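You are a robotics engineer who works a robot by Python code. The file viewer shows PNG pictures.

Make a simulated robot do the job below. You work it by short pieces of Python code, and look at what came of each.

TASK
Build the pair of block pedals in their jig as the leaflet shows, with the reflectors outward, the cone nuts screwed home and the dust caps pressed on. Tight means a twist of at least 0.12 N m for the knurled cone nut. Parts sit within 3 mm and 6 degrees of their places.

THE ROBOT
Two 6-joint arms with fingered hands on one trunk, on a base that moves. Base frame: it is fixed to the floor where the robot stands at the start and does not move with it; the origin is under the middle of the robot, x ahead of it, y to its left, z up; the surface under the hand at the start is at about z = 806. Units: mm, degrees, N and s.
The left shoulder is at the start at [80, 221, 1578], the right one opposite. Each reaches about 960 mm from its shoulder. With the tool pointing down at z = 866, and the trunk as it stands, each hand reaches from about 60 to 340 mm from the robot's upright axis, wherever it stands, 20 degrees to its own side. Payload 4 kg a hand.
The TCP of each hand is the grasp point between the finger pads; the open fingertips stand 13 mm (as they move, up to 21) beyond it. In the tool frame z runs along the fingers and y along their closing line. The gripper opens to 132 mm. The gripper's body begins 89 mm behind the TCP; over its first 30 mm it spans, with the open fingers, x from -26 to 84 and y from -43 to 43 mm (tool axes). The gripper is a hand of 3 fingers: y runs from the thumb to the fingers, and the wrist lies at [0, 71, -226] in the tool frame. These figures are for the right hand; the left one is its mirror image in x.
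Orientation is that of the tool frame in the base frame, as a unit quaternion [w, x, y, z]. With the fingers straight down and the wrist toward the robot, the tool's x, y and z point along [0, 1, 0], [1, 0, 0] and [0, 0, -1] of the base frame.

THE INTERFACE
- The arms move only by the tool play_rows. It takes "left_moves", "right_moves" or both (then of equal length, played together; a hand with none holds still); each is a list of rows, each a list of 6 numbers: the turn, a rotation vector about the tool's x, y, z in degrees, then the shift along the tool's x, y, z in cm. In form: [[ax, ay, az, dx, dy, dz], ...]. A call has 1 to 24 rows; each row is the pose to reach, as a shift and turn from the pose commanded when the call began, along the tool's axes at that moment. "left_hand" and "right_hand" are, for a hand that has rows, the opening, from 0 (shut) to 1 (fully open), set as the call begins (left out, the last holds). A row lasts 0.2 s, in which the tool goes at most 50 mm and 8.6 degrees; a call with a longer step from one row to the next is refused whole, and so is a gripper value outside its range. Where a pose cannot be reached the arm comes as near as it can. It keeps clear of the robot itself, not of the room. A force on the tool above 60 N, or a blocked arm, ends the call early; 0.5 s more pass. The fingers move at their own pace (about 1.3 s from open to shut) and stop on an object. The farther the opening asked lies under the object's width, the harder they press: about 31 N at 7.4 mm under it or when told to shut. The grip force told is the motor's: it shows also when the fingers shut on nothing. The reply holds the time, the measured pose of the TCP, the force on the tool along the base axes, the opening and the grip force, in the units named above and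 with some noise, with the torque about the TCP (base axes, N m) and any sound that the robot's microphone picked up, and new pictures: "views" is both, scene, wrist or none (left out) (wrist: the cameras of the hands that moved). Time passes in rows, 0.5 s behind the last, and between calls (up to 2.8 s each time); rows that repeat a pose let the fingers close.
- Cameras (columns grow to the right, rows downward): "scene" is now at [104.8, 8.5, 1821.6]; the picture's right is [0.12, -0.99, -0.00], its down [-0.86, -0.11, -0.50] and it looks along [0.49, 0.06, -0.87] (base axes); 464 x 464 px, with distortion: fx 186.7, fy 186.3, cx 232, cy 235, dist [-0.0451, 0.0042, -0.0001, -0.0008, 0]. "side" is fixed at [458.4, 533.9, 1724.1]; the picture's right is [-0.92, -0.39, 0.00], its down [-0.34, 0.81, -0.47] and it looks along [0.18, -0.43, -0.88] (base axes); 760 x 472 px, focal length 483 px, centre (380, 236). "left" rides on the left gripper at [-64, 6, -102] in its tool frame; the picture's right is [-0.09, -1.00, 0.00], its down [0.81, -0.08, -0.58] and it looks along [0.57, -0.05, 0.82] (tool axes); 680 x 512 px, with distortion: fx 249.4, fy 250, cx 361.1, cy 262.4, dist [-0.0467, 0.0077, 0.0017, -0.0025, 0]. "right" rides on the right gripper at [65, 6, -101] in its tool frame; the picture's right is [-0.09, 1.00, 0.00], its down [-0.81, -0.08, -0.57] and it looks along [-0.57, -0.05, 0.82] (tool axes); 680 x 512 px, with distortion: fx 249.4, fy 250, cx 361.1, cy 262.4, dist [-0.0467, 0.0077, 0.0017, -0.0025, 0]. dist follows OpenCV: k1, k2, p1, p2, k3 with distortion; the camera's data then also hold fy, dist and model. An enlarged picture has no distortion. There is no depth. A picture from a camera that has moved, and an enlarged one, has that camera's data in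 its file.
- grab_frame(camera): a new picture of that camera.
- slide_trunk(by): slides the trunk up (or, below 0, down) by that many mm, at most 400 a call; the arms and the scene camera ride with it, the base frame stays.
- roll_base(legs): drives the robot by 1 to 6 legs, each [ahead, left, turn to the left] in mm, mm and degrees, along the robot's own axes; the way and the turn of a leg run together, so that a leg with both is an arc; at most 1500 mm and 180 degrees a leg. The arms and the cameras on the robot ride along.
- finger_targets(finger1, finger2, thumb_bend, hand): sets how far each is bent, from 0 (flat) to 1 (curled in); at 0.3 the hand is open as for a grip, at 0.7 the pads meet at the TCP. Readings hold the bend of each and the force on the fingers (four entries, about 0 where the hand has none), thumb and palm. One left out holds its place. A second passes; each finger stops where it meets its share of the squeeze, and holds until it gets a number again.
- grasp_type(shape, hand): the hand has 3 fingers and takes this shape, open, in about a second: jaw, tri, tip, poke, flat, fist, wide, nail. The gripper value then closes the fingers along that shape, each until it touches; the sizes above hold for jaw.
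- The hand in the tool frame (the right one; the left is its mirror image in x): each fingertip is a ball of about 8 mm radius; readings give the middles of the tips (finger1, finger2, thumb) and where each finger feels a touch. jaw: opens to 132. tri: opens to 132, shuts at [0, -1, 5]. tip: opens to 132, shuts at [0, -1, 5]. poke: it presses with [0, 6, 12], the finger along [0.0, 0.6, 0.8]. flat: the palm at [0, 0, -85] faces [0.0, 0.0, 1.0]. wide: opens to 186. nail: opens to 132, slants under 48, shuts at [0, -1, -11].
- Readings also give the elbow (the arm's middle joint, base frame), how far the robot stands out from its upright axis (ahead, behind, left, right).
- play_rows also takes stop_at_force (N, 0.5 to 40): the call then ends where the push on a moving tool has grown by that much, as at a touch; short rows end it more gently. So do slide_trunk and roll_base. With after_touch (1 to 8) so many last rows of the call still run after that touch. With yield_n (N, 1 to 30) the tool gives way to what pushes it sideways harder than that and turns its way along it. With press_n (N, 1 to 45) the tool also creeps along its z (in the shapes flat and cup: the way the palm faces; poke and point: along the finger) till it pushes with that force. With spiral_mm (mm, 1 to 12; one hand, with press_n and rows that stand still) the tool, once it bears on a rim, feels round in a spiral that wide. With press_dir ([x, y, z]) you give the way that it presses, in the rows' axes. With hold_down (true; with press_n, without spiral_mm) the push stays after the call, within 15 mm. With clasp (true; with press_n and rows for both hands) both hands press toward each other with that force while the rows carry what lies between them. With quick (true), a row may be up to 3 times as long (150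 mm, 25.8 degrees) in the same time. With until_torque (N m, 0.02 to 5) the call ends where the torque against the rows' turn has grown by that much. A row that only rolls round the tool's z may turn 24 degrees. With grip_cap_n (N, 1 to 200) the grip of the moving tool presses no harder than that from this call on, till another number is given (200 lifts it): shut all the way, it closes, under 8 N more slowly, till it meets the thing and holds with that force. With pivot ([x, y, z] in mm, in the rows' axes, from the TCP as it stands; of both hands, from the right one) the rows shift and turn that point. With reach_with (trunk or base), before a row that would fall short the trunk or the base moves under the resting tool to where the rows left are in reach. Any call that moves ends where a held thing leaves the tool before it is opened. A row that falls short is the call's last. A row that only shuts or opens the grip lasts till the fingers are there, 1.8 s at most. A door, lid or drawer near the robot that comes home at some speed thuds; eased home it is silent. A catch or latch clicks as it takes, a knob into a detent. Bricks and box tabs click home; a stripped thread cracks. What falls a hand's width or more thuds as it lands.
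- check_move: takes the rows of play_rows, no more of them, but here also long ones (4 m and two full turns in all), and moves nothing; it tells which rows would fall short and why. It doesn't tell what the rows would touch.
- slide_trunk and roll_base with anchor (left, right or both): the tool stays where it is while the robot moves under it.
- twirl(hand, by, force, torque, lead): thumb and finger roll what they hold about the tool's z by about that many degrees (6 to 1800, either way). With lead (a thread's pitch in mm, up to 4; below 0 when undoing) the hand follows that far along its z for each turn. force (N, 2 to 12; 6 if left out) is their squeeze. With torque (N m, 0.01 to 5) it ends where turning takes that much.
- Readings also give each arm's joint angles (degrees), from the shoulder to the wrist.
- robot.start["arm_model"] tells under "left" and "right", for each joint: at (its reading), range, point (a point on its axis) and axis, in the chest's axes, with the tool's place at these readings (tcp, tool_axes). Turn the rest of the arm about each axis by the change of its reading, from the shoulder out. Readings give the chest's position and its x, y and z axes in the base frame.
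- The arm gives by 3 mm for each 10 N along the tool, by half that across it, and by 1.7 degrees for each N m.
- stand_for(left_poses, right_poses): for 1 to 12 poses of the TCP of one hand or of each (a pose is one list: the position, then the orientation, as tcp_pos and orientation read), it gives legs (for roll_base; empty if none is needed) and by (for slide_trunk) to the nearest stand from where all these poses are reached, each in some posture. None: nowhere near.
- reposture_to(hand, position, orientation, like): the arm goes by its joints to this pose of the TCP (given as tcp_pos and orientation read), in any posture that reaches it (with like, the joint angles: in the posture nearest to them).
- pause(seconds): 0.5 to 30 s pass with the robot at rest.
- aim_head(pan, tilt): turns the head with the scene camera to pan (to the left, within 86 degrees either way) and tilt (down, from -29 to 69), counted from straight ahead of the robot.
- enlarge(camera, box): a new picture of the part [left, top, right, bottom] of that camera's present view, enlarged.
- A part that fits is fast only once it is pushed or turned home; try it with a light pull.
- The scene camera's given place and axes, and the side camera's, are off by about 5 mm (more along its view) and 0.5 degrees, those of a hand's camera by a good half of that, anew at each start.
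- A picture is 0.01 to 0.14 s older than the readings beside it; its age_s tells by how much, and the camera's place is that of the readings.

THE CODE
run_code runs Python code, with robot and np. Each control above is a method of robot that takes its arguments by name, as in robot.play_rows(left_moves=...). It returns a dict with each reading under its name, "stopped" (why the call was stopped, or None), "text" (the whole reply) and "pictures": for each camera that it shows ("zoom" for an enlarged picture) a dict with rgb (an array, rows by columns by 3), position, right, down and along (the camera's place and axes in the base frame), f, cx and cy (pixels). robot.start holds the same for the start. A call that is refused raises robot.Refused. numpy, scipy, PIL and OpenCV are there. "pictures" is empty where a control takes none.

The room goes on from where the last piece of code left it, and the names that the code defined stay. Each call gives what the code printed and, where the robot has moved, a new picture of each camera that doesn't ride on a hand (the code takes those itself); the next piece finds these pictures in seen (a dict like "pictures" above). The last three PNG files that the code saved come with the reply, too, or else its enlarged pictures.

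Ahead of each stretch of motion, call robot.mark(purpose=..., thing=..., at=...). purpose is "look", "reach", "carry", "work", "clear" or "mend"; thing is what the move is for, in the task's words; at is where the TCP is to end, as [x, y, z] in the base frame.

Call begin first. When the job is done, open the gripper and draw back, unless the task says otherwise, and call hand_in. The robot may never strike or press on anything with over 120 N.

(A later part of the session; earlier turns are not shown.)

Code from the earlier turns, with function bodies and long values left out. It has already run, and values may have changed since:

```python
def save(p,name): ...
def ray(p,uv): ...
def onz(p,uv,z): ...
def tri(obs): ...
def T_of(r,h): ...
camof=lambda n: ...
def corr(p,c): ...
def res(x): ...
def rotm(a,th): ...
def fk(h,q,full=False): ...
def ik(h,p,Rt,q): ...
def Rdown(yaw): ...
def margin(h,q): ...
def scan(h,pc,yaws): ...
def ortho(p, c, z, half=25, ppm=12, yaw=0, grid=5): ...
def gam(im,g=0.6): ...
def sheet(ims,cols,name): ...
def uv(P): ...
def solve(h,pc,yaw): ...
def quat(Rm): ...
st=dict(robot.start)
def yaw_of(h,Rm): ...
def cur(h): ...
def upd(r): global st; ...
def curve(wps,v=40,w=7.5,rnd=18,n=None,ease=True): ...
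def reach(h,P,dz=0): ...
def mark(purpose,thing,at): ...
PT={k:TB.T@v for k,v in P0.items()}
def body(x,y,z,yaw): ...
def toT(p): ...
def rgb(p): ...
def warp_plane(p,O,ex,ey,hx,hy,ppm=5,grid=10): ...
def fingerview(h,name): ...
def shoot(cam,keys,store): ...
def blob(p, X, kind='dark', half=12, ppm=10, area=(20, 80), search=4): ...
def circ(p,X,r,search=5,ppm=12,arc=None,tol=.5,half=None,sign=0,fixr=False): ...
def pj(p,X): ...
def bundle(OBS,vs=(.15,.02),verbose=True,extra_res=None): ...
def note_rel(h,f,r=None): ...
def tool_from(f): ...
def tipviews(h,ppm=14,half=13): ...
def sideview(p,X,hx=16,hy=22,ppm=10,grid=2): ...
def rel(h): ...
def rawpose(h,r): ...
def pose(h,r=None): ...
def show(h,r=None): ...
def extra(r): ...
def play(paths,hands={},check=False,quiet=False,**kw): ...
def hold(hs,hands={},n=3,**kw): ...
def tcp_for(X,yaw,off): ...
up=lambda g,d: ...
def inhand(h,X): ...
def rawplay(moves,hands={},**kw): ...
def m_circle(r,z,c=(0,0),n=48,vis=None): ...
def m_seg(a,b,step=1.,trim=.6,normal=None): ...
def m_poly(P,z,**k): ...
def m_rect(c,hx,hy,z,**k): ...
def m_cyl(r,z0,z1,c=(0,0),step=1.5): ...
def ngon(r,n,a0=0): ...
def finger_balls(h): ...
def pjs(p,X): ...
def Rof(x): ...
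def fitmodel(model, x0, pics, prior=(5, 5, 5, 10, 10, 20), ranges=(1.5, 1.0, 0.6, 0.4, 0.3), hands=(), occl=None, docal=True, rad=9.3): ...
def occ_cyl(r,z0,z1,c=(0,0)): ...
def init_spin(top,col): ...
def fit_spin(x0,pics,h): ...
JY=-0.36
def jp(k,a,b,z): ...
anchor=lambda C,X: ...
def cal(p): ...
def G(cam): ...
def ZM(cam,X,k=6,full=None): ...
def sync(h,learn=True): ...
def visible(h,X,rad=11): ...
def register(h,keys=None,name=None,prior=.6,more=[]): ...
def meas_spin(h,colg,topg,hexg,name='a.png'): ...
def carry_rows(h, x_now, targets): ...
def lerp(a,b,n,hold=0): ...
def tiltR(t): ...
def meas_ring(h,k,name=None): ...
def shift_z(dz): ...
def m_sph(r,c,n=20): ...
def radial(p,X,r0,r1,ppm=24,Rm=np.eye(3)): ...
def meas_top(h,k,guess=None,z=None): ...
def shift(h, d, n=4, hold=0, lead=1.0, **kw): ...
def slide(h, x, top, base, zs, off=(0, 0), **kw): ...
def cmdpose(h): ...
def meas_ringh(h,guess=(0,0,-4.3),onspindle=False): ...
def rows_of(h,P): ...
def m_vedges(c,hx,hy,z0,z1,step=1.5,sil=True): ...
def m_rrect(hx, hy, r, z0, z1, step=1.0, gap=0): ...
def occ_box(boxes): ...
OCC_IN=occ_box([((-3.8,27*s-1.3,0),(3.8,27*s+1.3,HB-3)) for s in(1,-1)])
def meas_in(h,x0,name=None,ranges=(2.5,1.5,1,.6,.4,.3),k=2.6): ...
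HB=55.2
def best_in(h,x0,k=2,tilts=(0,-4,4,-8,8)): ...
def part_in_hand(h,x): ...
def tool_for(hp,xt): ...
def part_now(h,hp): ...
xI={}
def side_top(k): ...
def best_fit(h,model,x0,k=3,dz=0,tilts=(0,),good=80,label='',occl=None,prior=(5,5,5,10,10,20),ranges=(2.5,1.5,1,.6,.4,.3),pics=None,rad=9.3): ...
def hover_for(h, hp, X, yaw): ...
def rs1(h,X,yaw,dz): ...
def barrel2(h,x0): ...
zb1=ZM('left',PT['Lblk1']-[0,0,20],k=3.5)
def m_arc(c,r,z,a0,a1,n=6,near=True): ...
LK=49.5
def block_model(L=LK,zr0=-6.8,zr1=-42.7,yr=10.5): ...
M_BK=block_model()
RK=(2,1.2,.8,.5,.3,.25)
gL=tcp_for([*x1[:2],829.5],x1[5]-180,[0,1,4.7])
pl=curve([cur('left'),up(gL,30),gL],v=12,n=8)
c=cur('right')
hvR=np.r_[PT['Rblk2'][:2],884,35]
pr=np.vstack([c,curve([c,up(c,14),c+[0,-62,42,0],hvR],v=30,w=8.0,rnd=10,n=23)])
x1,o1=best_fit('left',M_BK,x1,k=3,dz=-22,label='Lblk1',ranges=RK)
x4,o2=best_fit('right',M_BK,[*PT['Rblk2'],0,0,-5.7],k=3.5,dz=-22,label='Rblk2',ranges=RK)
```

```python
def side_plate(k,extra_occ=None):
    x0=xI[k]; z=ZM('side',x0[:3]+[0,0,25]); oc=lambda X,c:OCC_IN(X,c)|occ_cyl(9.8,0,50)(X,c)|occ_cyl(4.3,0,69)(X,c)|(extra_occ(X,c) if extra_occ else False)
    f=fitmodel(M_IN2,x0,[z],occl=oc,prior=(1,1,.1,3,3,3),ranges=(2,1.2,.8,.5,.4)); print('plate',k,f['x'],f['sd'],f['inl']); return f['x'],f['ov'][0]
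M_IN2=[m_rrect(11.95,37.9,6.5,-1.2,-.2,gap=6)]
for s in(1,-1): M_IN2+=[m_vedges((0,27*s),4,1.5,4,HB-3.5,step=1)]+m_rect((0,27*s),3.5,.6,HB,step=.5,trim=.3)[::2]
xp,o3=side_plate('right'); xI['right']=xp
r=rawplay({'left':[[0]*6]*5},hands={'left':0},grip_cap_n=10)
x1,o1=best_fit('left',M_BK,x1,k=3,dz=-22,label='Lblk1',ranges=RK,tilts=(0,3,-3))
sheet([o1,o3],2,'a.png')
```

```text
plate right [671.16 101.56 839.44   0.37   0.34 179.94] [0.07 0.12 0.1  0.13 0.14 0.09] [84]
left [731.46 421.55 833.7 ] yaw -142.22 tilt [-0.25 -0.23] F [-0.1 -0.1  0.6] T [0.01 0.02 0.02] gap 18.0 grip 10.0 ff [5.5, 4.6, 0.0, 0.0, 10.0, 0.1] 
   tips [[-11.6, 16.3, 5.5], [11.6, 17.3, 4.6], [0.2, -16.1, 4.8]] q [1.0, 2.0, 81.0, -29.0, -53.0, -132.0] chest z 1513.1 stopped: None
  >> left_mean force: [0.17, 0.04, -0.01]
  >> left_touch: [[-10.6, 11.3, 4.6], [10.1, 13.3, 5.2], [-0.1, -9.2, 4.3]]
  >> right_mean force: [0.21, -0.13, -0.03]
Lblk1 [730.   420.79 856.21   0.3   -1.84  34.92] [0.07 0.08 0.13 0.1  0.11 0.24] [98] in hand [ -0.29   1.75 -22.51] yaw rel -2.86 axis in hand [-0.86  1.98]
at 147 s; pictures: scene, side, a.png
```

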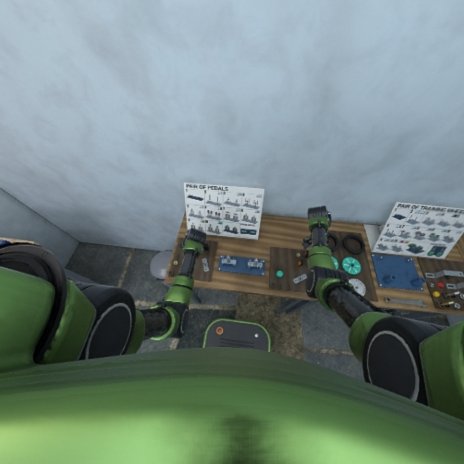

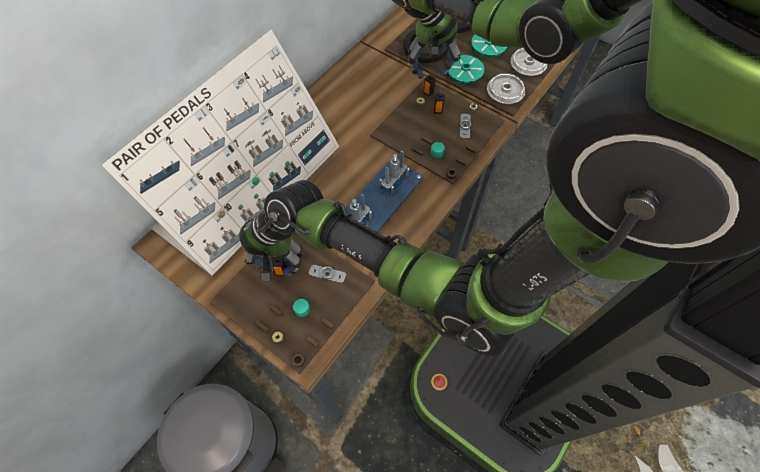

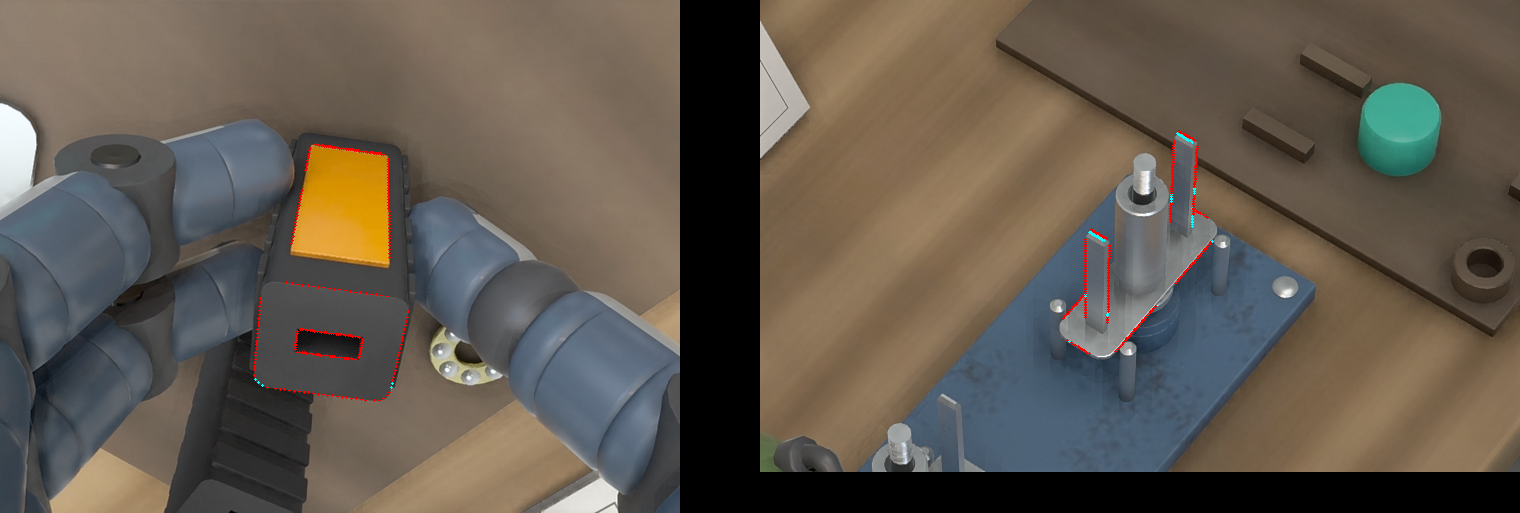

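```python
def hover_pose(h,hp,xt,ynear):
    pt,Rt=tool_for(hp,xt); y=np.degrees(np.arctan2(Rt[1,1]-Rt[0,0],Rt[0,1]+Rt[1,0])); y=ynear+(y-ynear+180)%360-180
    return np.r_[pt,y],tuple(np.degrees(Rt[:2,2]))
def bar(k,side,z=HB):
    x=xI[k]; Rm=Rof(x); s=side*np.sign(Rm[1,1]); return x[:3]+Rm@[0,27*s,z]
hpL=part_in_hand('left',x1); bt=bar('left',1)
hv,tl=hover_pose('left',hpL,np.r_[bt+[0,0,LK+15],0,0,JY],-180); print(bt,hv,tl)
c=cur('left'); pl=curve([c,up(c,62),np.r_[hv[0]+8,310,hv[2]+6,-168],up(hv,6),hv],v=30,w=7,rnd=24); pl=np.vstack([pl,pl[-1]]); print(len(pl),reach('left',pl))
mark('carry','left pedal block',bar('left',1,0)+[0,0,27])
TILT={'left':tl}; r=play({'left':pl}); TILT={}
register('left')
x1,o1=best_fit('left',M_BK,part_now('left',hpL),k=3,dz=-22,label='Lblk1',ranges=RK,tilts=(0,3,-3))
def world_occ(xpart,items):
    # items: (pose, lo, hi) boxes of other parts; gives an occluder in the frame of xpart
    def f(X,cam):
        Rm=Rof(xpart); Xw=X@Rm.T+xpart[:3]; cw=Rm@cam+xpart[:3]; hid=np.zeros(len(X),bool)
        for x,lo,hi in items:
            Ri=Rof(x); hid|=occ_box([(lo,hi)])((Xw-x[:3])@Ri,Ri.T@(cw-x[:3]))
        return hid
    return f
BOXK=((-11.2,-10.3,-LK),(11.2,11.2,0.3))
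def plate_fit(k,h,blocks=[],side=True):
    x0=xI[k]; pics=[ZM(h,x0[:3]+[0,0,15],k=2.6)]+([ZM('side',x0[:3]+[0,0,25])] if side else [])
    wo=world_occ(x0,[(b,*BOXK) for b in blocks]); oc=lambda X,c:OCC_IN(X,c)|occ_cyl(9.8,0,50)(X,c)|occ_cyl(4.3,0,69)(X,c)|wo(X,c)
    f=fitmodel(M_IN2,x0,pics,hands=[h],occl=oc,prior=(1,1,.15,3,3,3),ranges=(2,1.2,.8,.5,.4,.3)); print('plate',k,f['x'],f['sd'],f['inl']); xI[k]=f['x']; return f['ov']
ov=plate_fit('left','left',[x1]); bot=x1[:3]+Rof(x1)@[0,0,-LK]; print('bottom - bar',bot-bar('left',1))
sheet([o1]+ov,3,'a.png')
```

```text
[671.99 268.31 894.07] [ 672.96  268.4   936.02 -177.49] (np.float64(-2.0130196449550315), np.float64(0.7753585503201726))
11 39/5 36/5 33/5 29/5 26/5 23/5 20/5 18/5 16/5 15/5 15/5
left [671.97 267.45 936.51] yaw -177.35 tilt [-1.79  0.61] F [-0.   1.  -0.4] T [0.02 0.   0.  ] gap 18.1 grip 9.5 ff [5.8, 4.6, 0.0, 0.0, 10.3, 0.0] 
   tips [[-12.1, 16.6, 5.3], [11.6, 17.3, 4.6], [0.2, -16.1, 4.8]] q [-19.0, -7.0, 108.0, -15.0, -66.0, -156.0] chest z 1513.1 stopped: None
   miss [-0.99 -0.96  0.49  0.15]
  >> left_touch: [[-9.6, 11.0, 4.7], [10.3, 12.2, 5.5], [0.0, -10.2, 4.2]]
register left 7 pts shift [-1.12  0.17  0.17] res 27.6 tool [670.85 267.62 936.67]
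Lblk1 [670.02 267.51 959.28  -0.08  -0.    -0.33] [0.03 0.11 0.14 0.09 0.12 0.26] [94] in hand [ -0.2    1.52 -22.57] yaw rel -2.98 axis in hand [-0.77  1.76]
plate left [672.28 240.61 838.95   0.03   0.03 180.05] [0.06 0.11 0.12 0.26 0.14 0.15] [96, 75]
bottom - bar [-2.26 -0.14 15.62]
at 150 s; pictures: scene, side
```

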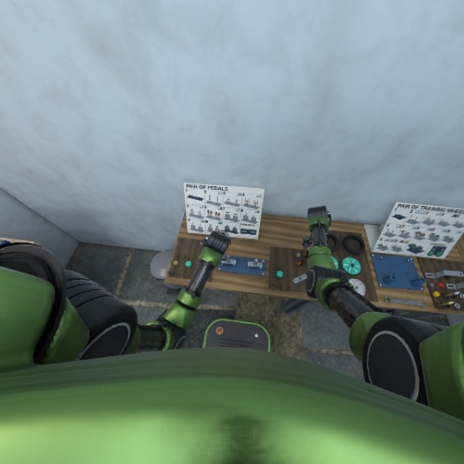

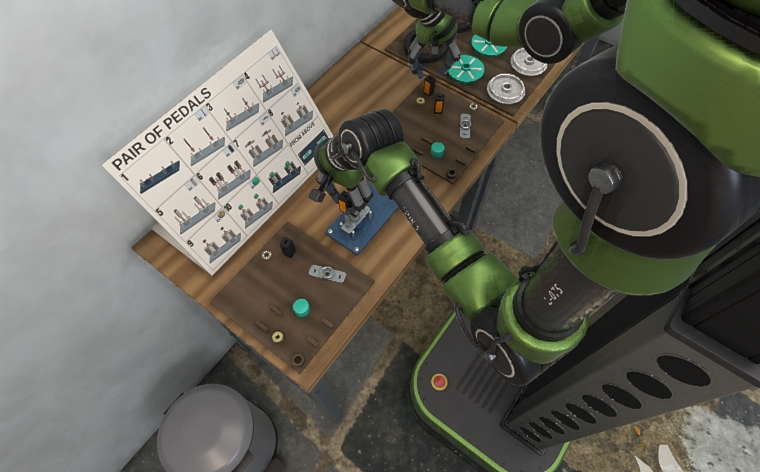

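```python
def align_block(h,k,side,x,others=[],gap=3.5,gain=.85):
    hp=part_in_hand(h,x); bt=bar(k,side); ax=Rof(xI[k])[:,2]
    yawt=x[5]+((xI[k][5]-x[5]+90)%180-90); tg=np.r_[bt+ax*(LK+gap),xI[k][3:5],yawt]
    tg[:2]=x[:2]+(tg[:2]-x[:2])*gain
    r=rawplay({h:carry_rows(h,x,lerp(x,tg,3,hold=1))}); register(h)
    return look_block(h,k,side,hp,others)
def look_block(h,k,side,hp,others=[],sidecam=True):
    x,o1=best_fit(h,M_BK,part_now(h,hp),k=3,dz=-22,label='block',ranges=RK,tilts=(0,3,-3))
    ov=plate_fit(k,h,[x]+others,side=sidecam); bot=x[:3]+Rof(x)@[0,0,-LK]; print('bottom - bar',bot-bar(k,side))
    sheet([o1,ov[-1]],2,'a.png'); return x,bot
x1,bot=align_block('left','left',1,x1)
```

```text
left [674.   269.17 924.76] yaw -177.38 tilt [-1.95  0.97] F [ 0.3 -0.4 -0.2] T [-0.02  0.01 -0.03] gap 18.1 grip 9.4 ff [5.8, 4.6, 0.0, 0.0, 10.3, 0.0] 
   tips [[-12.1, 16.6, 5.3], [11.6, 17.3, 4.6], [0.2, -16.1, 4.8]] q [-19.0, -6.0, 106.0, -16.0, -64.0, -156.0] chest z 1513.1 stopped: None
  >> left_touch: [[-9.9, 10.5, 5.0], [9.2, 11.8, 4.7], [0.7, -10.4, 3.8]]
register left 6 pts shift [-0.54 -0.59  1.19] res 3.1 tool [673.46 268.58 925.94]
block [672.68 268.28 948.52   0.28   0.15  -0.23] [0.02 0.11 0.14 0.09 0.11 0.26] [95] in hand [ -0.15   1.55 -22.54] yaw rel -2.85 axis in hand [-0.77  1.77]
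plate left [672.32 240.62 838.91   0.12   0.09 179.98] [0.07 0.12 0.13 0.35 0.18 0.15] [94, 70]
bottom - bar [0.14 1.02 4.85]
at 151 s; pictures: scene, side, a.png
```

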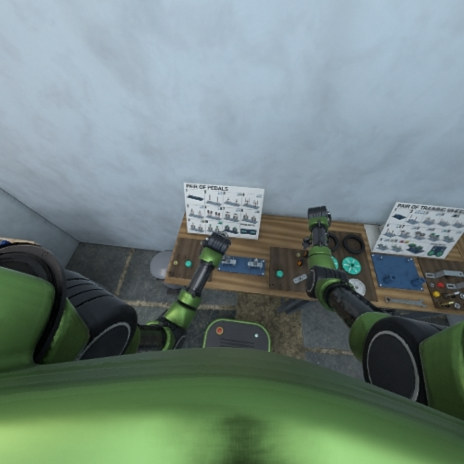

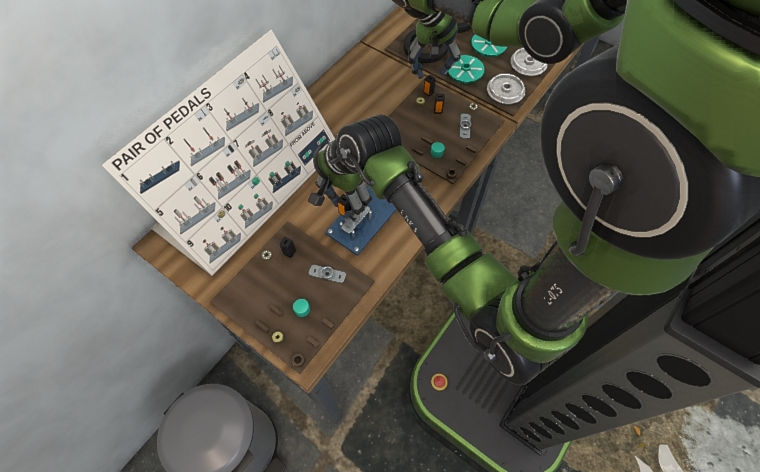

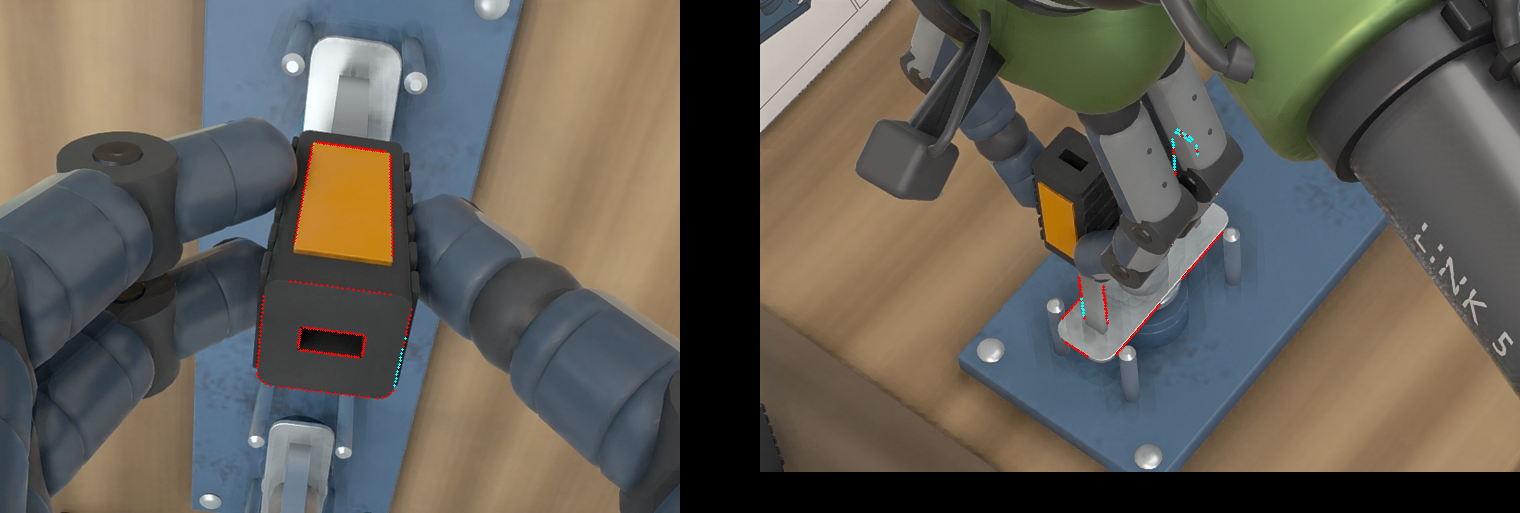

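```python
def seat_block(h,k,side,x,bot,others=[],bias=(0,0),sidecam=True):
    hp=part_in_hand(h,x); top=bar(k,side); base=bar(k,side,0)+[*bias,0]
    zs=[top[2]+d for d in(3.5,2,0,-2,-4,-7)]+list(np.linspace(top[2]-11,base[2]+7,9))+[base[2]+d for d in(4,1.5,-.5,-2.5)]
    r=slide(h,bot,top,base,zs,stop_at_force=2.5); register(h)
    x,o1=best_fit(h,M_BK,part_now(h,hp),k=3,dz=-22,label='block',ranges=RK,tilts=(0,3,-3)); bot=x[:3]+Rof(x)@[0,0,-LK]; print('bottom - seat',bot-bar(k,side,0))
    sheet([o1,rgb(ZM('side',x[:3]-[0,0,20]))],2,'a.png'); return x,bot
x1,bot=seat_block('left','left',1,x1,bot)
```

```text
left [675.57 267.82 864.83] yaw -177.28 tilt [-2.08  1.09] F [-0.1 -0.1 -0.1] T [-0.03  0.01  0.02] gap 18.5 grip 9.7 ff [6.1, 4.9, 0.0, 0.0, 10.6, 0.0] 
   tips [[-12.1, 16.6, 5.3], [11.6, 17.3, 4.6], [0.0, -15.7, 2.4]] q [-19.0, -6.0, 95.0, -18.0, -55.0, -153.0] chest z 1513.1 stopped: stopped in row 19 (left hand): the force on the tool changed by as much as was asked; the commanded pose now lies on the row's line, as far along as the tool got
  >> left_touch: [[-9.9, 11.2, 5.2], [10.1, 12.7, 5.1], [0.3, -10.2, 4.0]]
  >> stopped in row 19 (left hand): the force on the tool changed by as much as was asked; the commanded pose now lies on the row's line, as far along as the tool got
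register left 5 pts shift [-1.53 -0.7   0.41] res 0.5 tool [674.04 267.12 865.24]
block [673.34 267.72 888.14  -1.26   0.34  -0.25] [0.03 0.12 0.15 0.1  0.12 0.28] [79] in hand [ -1.1    1.48 -22.85] yaw rel -2.97 axis in hand [-2.43  1.63]
bottom - seat [ 0.73 -0.99 -0.31]
at 155 s; pictures: scene, side, a.png
```

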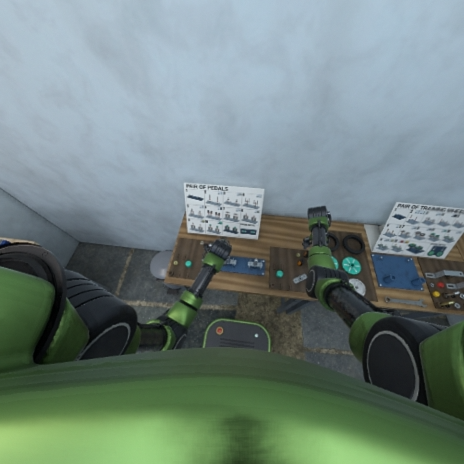

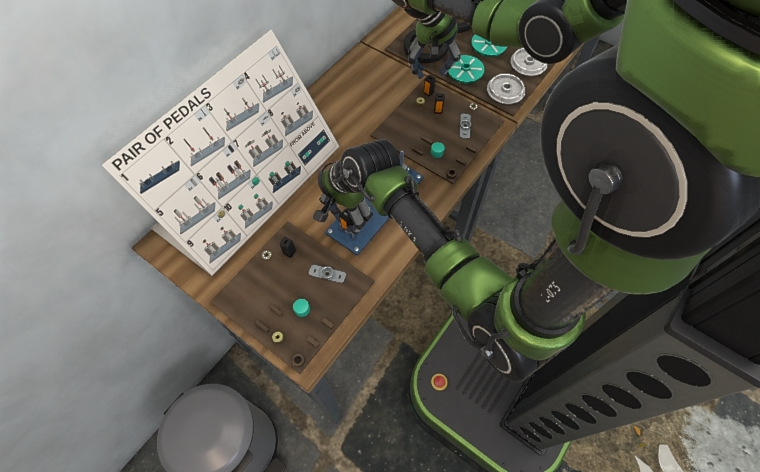

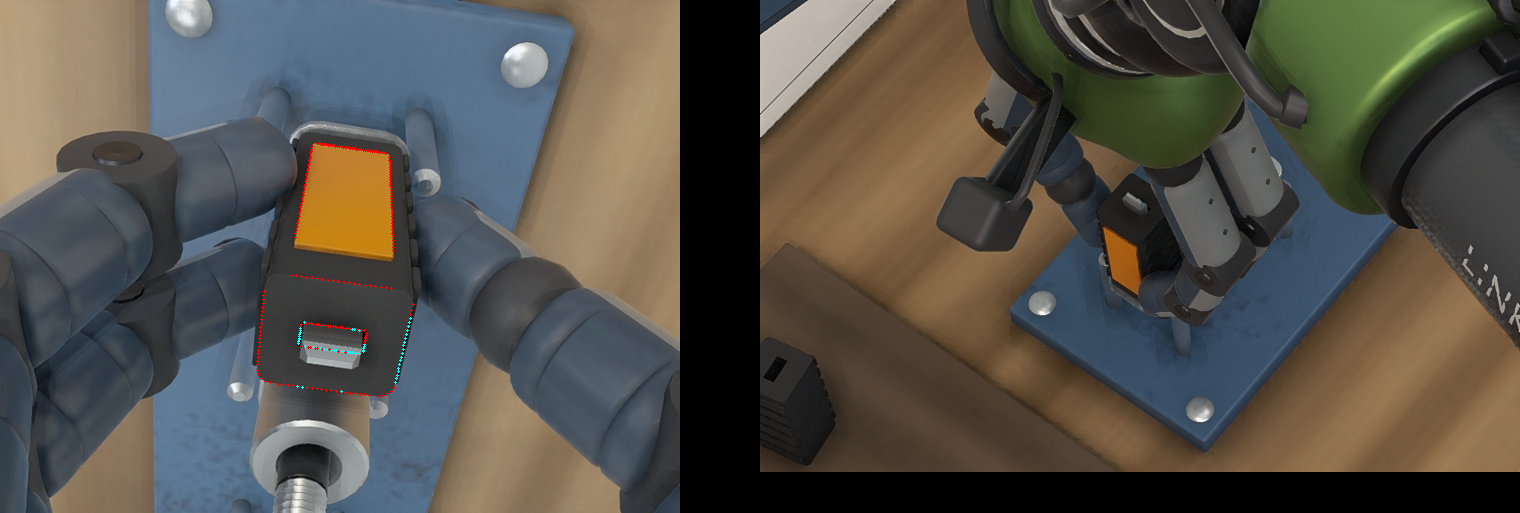

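```python
XB={('left',1):x1.copy()}
c=cur('left'); gL=tcp_for([745.8,377.0,829.5],-79.7,[0,1,4.7])
pl=np.vstack([c,curve([c,c+[0,42,22,0],up(gL,52),gL],v=26,w=7.5,rnd=16)]); print(len(pl),reach('left',pl)); print(pl[[1,2,3,4,-5,-4,-3]])
mark('reach','left pedal block',gL)
r=play({'left':pl},hands={'left':38/132})
x2,o1=best_fit('left',M_BK,[745.8,377,855.8,0,0,-79.7],k=3,dz=-22,label='Lblk2',ranges=RK)
sheet([o1,rgb(ZM('side',PT['JL']+[0,0,45]))],2,'a.png')
```

```text
19 20/5 17/5 12/5 19/5 27/5 35/5 43/5 46/4 42/4 38/4 34/4 30/4 26/4 23/4 19/4 16/4 18/4 21/4 22/4
[[ 674.04  279.49  871.71 -177.28]
 [ 674.32  302.02  883.37 -176.9 ]
 [ 679.23  314.12  887.16 -170.2 ]
 [ 684.6   319.28  887.08 -162.88]
 [ 738.31  370.95  886.31  -89.67]
 [ 743.68  376.11  885.27  -82.35]
 [ 745.62  377.98  862.12  -79.7 ]]
left [746.06 377.4  834.24] yaw -79.74 tilt [-0.16 -0.12] F [-0.6 -0.4 -0.1] T [-0.01 -0.01 -0.01] gap 37.3 grip 0.2 ff [0.0, 0.0, 0.0, 0.1, 0.0, 0.0] 
   tips [[-12.0, 26.7, 5.7], [12.6, 26.5, 5.0], [-0.2, -28.0, 4.3]] q [-8.0, 17.0, 62.0, -38.0, -93.0, -69.0] chest z 1513.1 stopped: None
   miss [ 0.44 -0.59  0.04 -0.04]
Lblk2 [746.08 377.44 856.    -0.06  -0.04 -80.11] [0.12 0.04 0.15 0.14 0.09 0.27] [93] in hand [ -0.04   0.   -21.76] yaw rel -0.37 axis in hand [-0.21  0.03]
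at 160 s; pictures: scene, side, a.png
```

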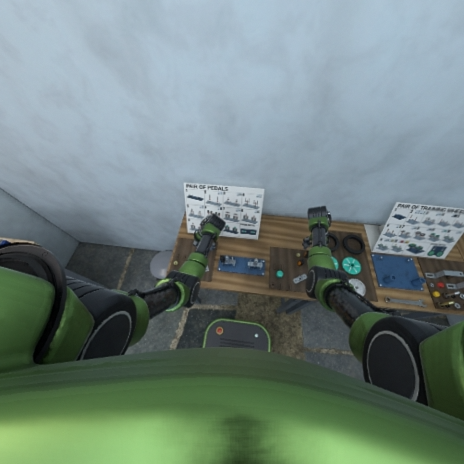

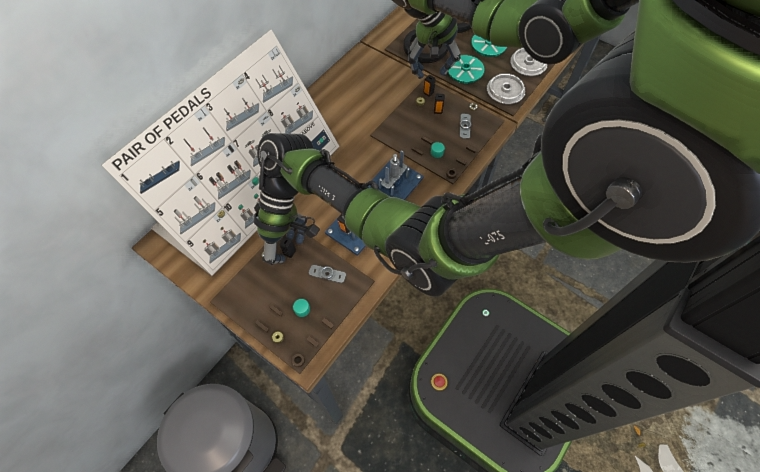

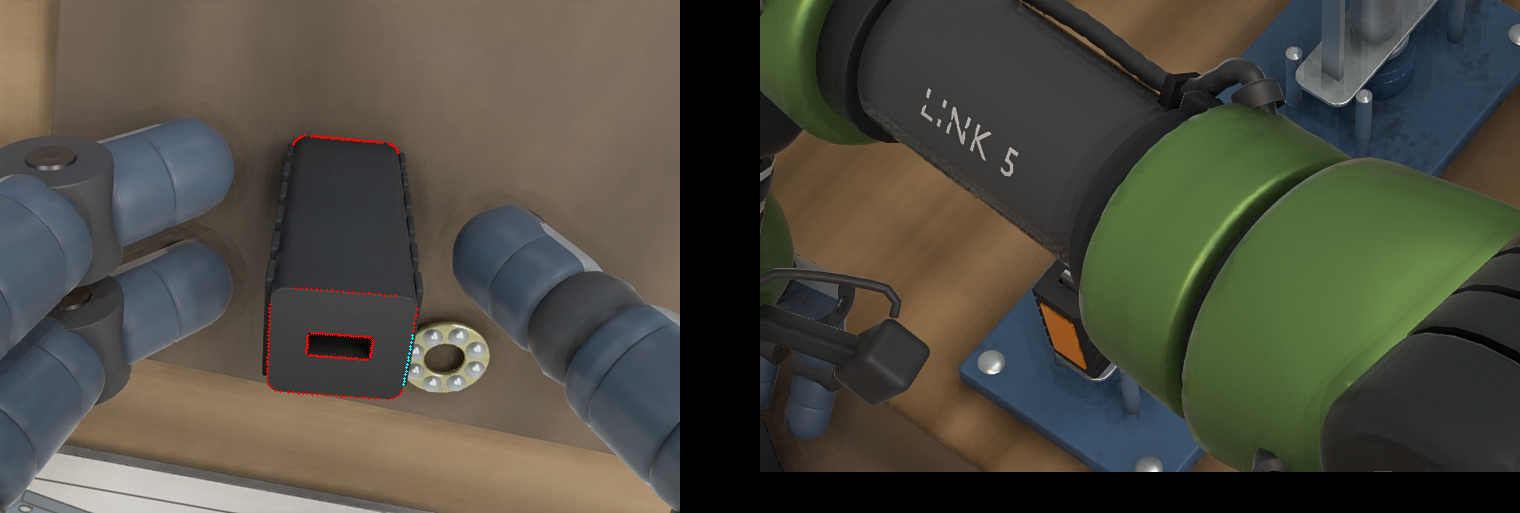

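```python
r=rawplay({'left':[[0,0,0,0,-.06,0]]*4},hands={'left':0},grip_cap_n=10)
x2,o1=best_fit('left',M_BK,x2,k=3,dz=-22,label='Lblk2',ranges=RK,tilts=(0,3,-3))
hpL=part_in_hand('left',x2); bt=bar('left',-1)
hv,tl=hover_pose('left',hpL,np.r_[bt+[0,0,LK+17],0,0,-180+JY],-180); print(bt,hv,tl)
c=cur('left'); pl=curve([c,up(c,45),np.r_[hv[0]+30,275,hv[2]+14,-150],up(hv,12),hv],v=30,w=7.5,rnd=24); pl=np.vstack([pl,pl[-1]]); print(len(pl),reach('left',pl))
if st['left_finger_gap']>12:
    mark('carry','left pedal block',bar('left',-1,0)+[0,0,27])
    TILT={'left':tl}; r=play({'left':pl}); TILT={}
    register('left',name='b.png')
    x2,bot=look_block('left','left',-1,hpL,[XB['left',1]])
    save(ZM('left',PT['JL']+[0,0,50],k=2.5),'c.png')
```

```text
left [747.38 378.58 833.94] yaw -79.71 tilt [-0.1  -0.04] F [0.2 0.7 1. ] T [-0.01 -0.02  0.  ] gap 17.4 grip 10.5 ff [4.3, 4.7, 0.0, 0.1, 9.3, 0.0] 
   tips [[-12.0, 16.3, 4.3], [12.6, 16.3, 5.2], [0.9, -17.8, 3.9]] q [-8.0, 17.0, 62.0, -38.0, -93.0, -69.0] chest z 1513.1 stopped: None
  >> left_mean force: [-0.17, -0.32, 0.06]
  >> left_touch: [[-10.8, 10.0, 4.4], [8.6, 11.5, 4.8], [0.2, -12.0, 4.2]]
  >> right_mean force: [0.02, 0.29, 0.11]
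Lblk2 [746.28 378.96 856.05   0.91   0.46 -82.15] [0.12 0.04 0.15 0.12 0.09 0.28] [90] in hand [ -1.06  -0.56 -22.11] yaw rel -2.44 axis in hand [0.19 1.  ]
[672.39 213.5  894.05] [ 671.48  212.33  938.46 -177.92] (np.float64(-0.9969044719177454), np.float64(-0.22224550941143204))
18 20/4 17/4 18/4 20/4 22/4 24/4 27/4 29/4 31/4 34/4 36/4 38/4 37/5 32/5 27/5 24/5 24/5 24/5
left [673.38 211.05 939.17] yaw -177.90 tilt [-0.98 -0.23] F [-0.4 -0.5  1.1] T [-0.01  0.01  0.01] gap 17.4 grip 10.3 ff [4.4, 4.6, 0.1, 0.0, 9.2, 0.0] 
   tips [[-12.0, 16.3, 4.3], [12.6, 16.3, 5.2], [0.9, -17.8, 3.9]] q [-27.0, -4.0, 105.0, -19.0, -68.0, -148.0] chest z 1513.1 stopped: None
   miss [ 1.9  -1.28  0.71  0.01]
  >> left_touch: [[-11.4, 9.9, 4.2], [9.1, 11.2, 4.7], [0.3, -12.0, 4.4]]
register left 7 pts shift [-1.33 -0.65  0.83] res 25.5 tool [672.05 210.39 940.  ]
block [672.86 210.98 961.43   0.35  -0.07 179.27] [0.03 0.17 0.2  0.12 0.14 0.31] [88] in hand [ -0.48  -0.46 -21.45] yaw rel -2.83 axis in hand [0.54 1.07]
plate left [672.29 241.34 839.    -0.99   1.09 179.49] [0.05 0.11 0.13 0.13 0.17 0.13] [52, 33]
bottom - bar [-0.19 -4.02 17.28]
at 165 s; pictures: scene, side, b.png, a.png, c.png
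```

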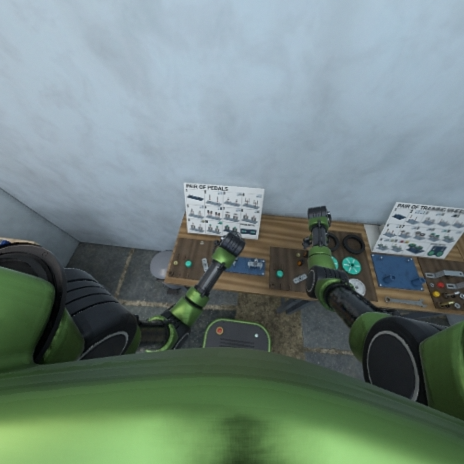

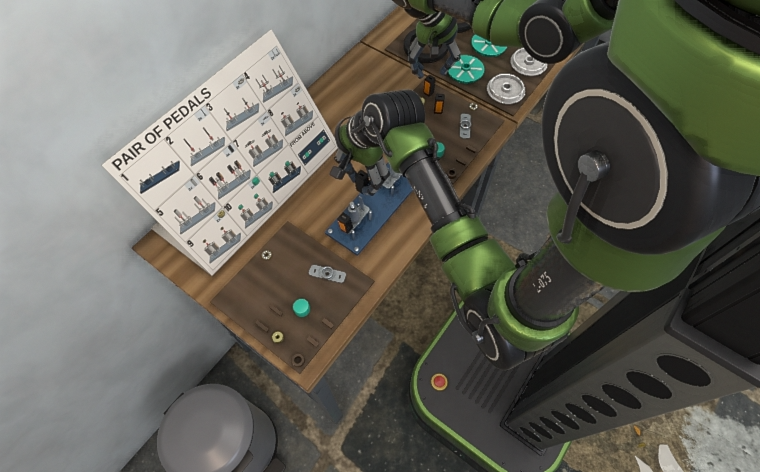

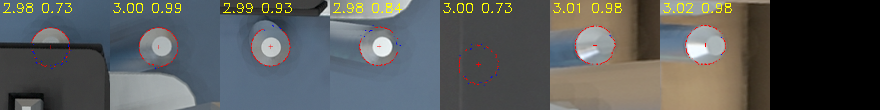

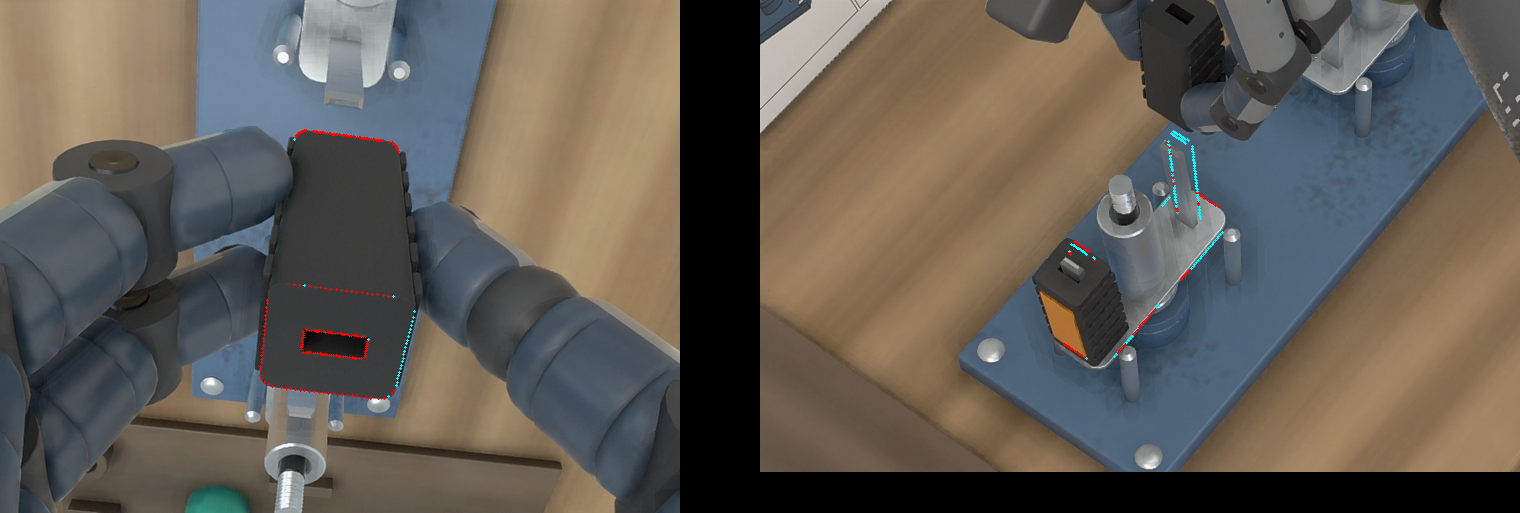

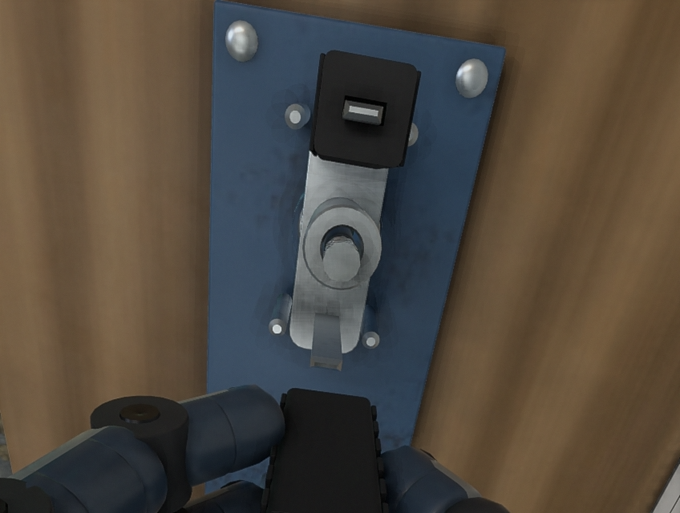

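```python
zc=ZM('left',PT['JL']+[0,0,50],k=2.5); zs=ZM('side',xI['left'][:3]+[0,0,25])
a,e=tri([(cal(zc),(364,110)),(cal(zs),(313,262))]); b,e2=tri([(cal(zc),(326,365)),(cal(zs),(414,145))]); print(a,e,b,e2)
def plate_from_tips(k,a,b):
    # a: +v tip, b: -v tip
    m=(a+b)/2; c=np.r_[PT['JL' if k=='left' else 'JR'][:2],839.3]; ax=(m-c)/np.linalg.norm(m-c); d=a-b
    return np.r_[c,np.degrees(-ax[1]),np.degrees(ax[0]),180+np.degrees(np.arctan2(-d[0],d[1]))]
a=onz(cal(zc),(364,110),891.5); b=onz(cal(zc),(326,365),896.5); print(a,b)
xI['left']=plate_from_tips('left',a,b); print(xI['left'])
def block_on(k,side):
    x=xI[k]; return np.r_[bar(k,side,LK),x[3:5],x[5]-(180 if side>0 else 0)]
def plate_fit(k,h,blocks=[],side=True,placed=[],kz=2.5):
    pics=[ZM(h,xI[k][:3]+[0,0,38],k=kz)]+([ZM('side',xI[k][:3]+[0,0,25])] if side else [])
    for rg in((3,2,1.2,.8),(.8,.5,.4,.3)):
        x0=xI[k]; wo=world_occ(x0,[(b,*BOXK) for b in blocks+[block_on(k,s) for s in placed]]); oc=lambda X,c:OCC_IN(X,c)|occ_cyl(9.8,0,50)(X,c)|occ_cyl(4.3,0,69)(X,c)|wo(X,c)
        f=fitmodel(M_IN2,x0,pics,hands=[h],occl=oc,prior=(1,1,.5,3,3,3),ranges=rg); xI[k]=f['x']
    print('plate',k,f['x'],f['sd'],f['inl'],'tips',bar(k,1),bar(k,-1)); return f['ov']
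ov=plate_fit('left','left',[x2],placed=[1]); sheet(ov,2,'a.png')
```

```text
[672.79 275.23 892.24] [0.19633507614492093, 0.19633507614478096] [671.87 220.81 896.27] [0.35918082041457217, 0.3591808204144077]
[672.96 275.35 891.5 ] [671.94 221.28 896.5 ]
[671.99 240.68 839.3   -7.92   0.48 178.91]
plate left [672.26 243.08 839.75  -5.45   0.04 179.02] [0.05 0.09 0.13 0.1  0.09 0.09] [95, 80] tips [672.76 275.2  892.14] [671.84 221.45 897.27]
at 165 s; pictures: a.png
```

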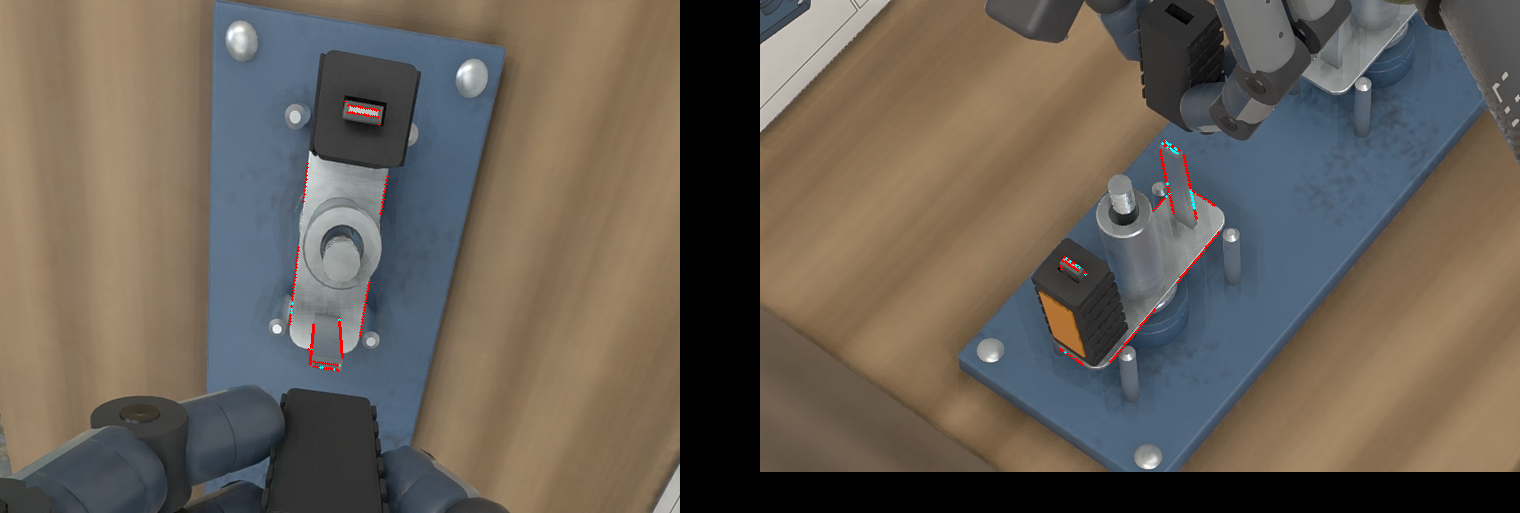

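```python
hp=part_in_hand('left',x2); bt=bar('left',-1)
tg=np.r_[bt+[0,.3,LK+4],0,0,179.3]
r=rawplay({'left':carry_rows('left',x2,lerp(x2,tg,4,hold=1))}); register('left')
def look_block(h,k,side,hp,placed=[],sidecam=True):
    x,o1=best_fit(h,M_BK,part_now(h,hp),k=3,dz=-22,label='block',ranges=RK,tilts=(0,3,-3))
    ov=plate_fit(k,h,[x],side=sidecam,placed=placed); bot=x[:3]+Rof(x)@[0,0,-LK]; print('bottom - bar',bot-bar(k,side))
    sheet([o1,ov[-1]],2,'a.png'); return x,bot
x2,bot=look_block('left','left',-1,hp,[1])
```

```text
left [670.47 220.77 928.15] yaw -177.85 tilt [-1.11 -0.39] F [ 0.1  0.2 -0.1] T [-0.01 -0.    0.02] gap 17.4 grip 10.4 ff [4.4, 4.6, 0.0, 0.0, 9.2, 0.0] 
   tips [[-12.0, 16.3, 4.3], [12.6, 16.3, 5.2], [0.9, -17.8, 3.9]] q [-26.0, -5.0, 105.0, -19.0, -65.0, -149.0] chest z 1513.1 stopped: None
  >> left_touch: [[-10.9, 9.8, 5.7], [8.9, 10.5, 5.4], [0.0, -11.8, 3.7]]
register left 6 pts shift [-0.56 -0.55  0.57] res 1.6 tool [669.91 220.22 928.72]
block [670.76 221.42 950.73  -0.1    0.06 179.12] [0.03 0.16 0.18 0.11 0.13 0.31] [87] in hand [ -1.04  -0.46 -22.04] yaw rel -3.03 axis in hand [0.25 1.07]
plate left [672.19 243.   839.86  -4.42   0.35 179.33] [0.07 0.13 0.2  0.13 0.23 0.14] [92, 66] tips [672.83 274.17 892.81] [672.21 220.34 896.98]
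bottom - bar [-1.5   1.    4.25]
at 167 s; pictures: scene, side, a.png
```

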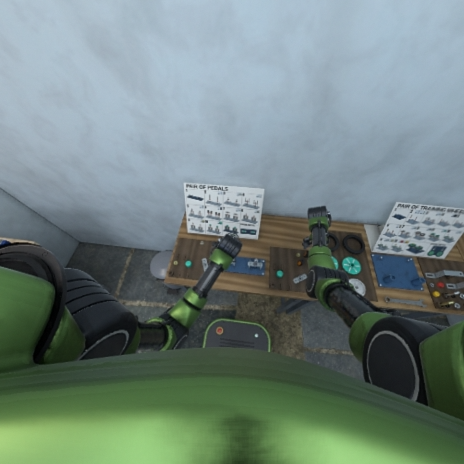

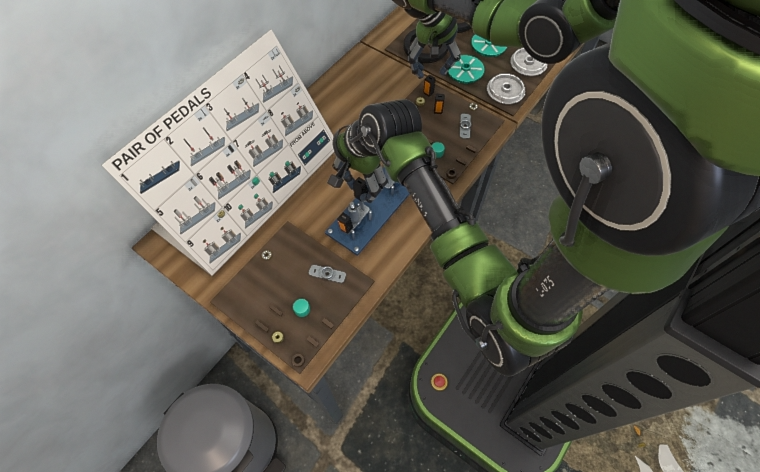

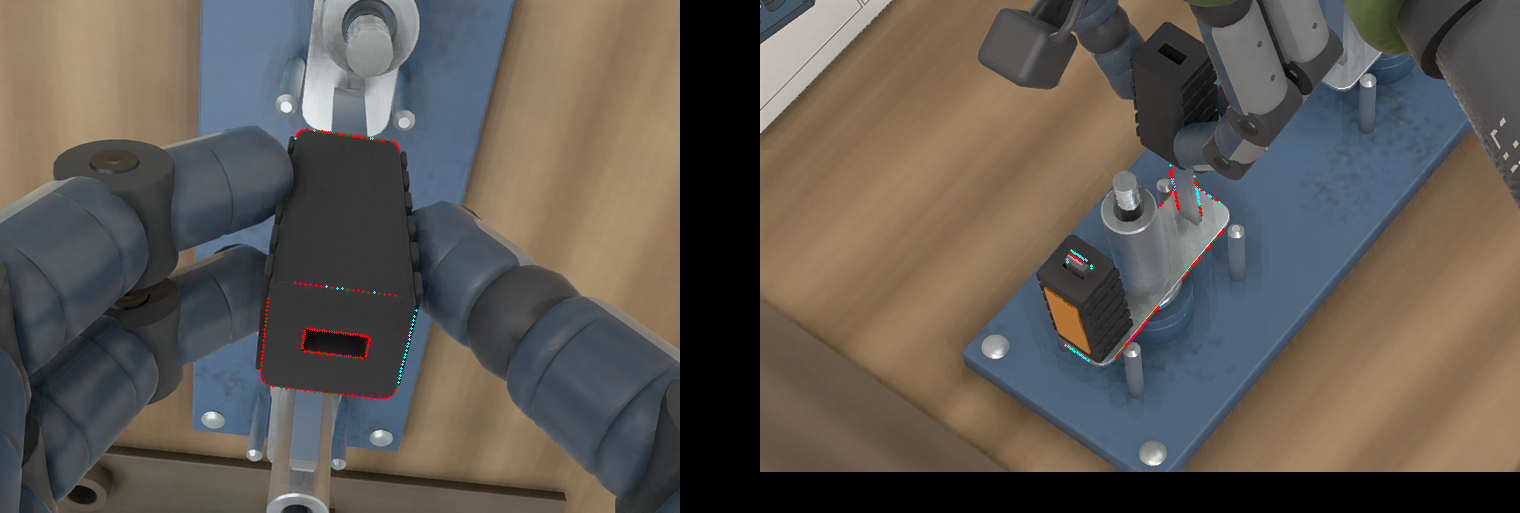

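```python
def plate_fit(k,h,blocks=[],side=True,placed=[],kz=2.5,coarse=False):
    pics=[ZM(h,xI[k][:3]+[0,0,38],k=kz)]+[ZM(h,bar(k,s),k=5) for s in placed if visible(h,bar(k,s),9)]+([ZM('side',xI[k][:3]+[0,0,25])] if side else [])
    for rg in(((3,2,1.2,.8),) if coarse else ())+((.7,.5,.4,.3),):
        x0=xI[k]; wo=world_occ(x0,[(b,*BOXK) for b in blocks+[block_on(k,s) for s in placed]]); oc=lambda X,c:OCC_IN(X,c)|occ_cyl(9.8,0,50)(X,c)|occ_cyl(4.3,0,69)(X,c)|wo(X,c)
        f=fitmodel(M_IN2,x0,pics,hands=[h],occl=oc,prior=(1,1,.5,3,3,3),ranges=rg); xI[k]=f['x']
    print('plate',k,f['x'],f['sd'],f['inl'],'tips',bar(k,1),bar(k,-1)); return f['ov']
xI['left']=np.array([672.26,243.08,839.75,-5.45,0.04,179.02])
ov=plate_fit('left','left',[x2],placed=[1]); sheet(ov[:2],2,'a.png'); save({'rgb':ov[-1]},'b.png')
print('bottom - bar',bot-bar('left',-1))
```

```text
plate left [672.33 242.99 839.6   -5.52   0.03 178.92] [0.04 0.1  0.16 0.1  0.12 0.08] [92, 80, 79] tips [672.86 275.17 891.95] [671.85 221.43 897.14]
bottom - bar [-1.14 -0.09  4.09]
at 167 s; pictures: a.png, b.png
```

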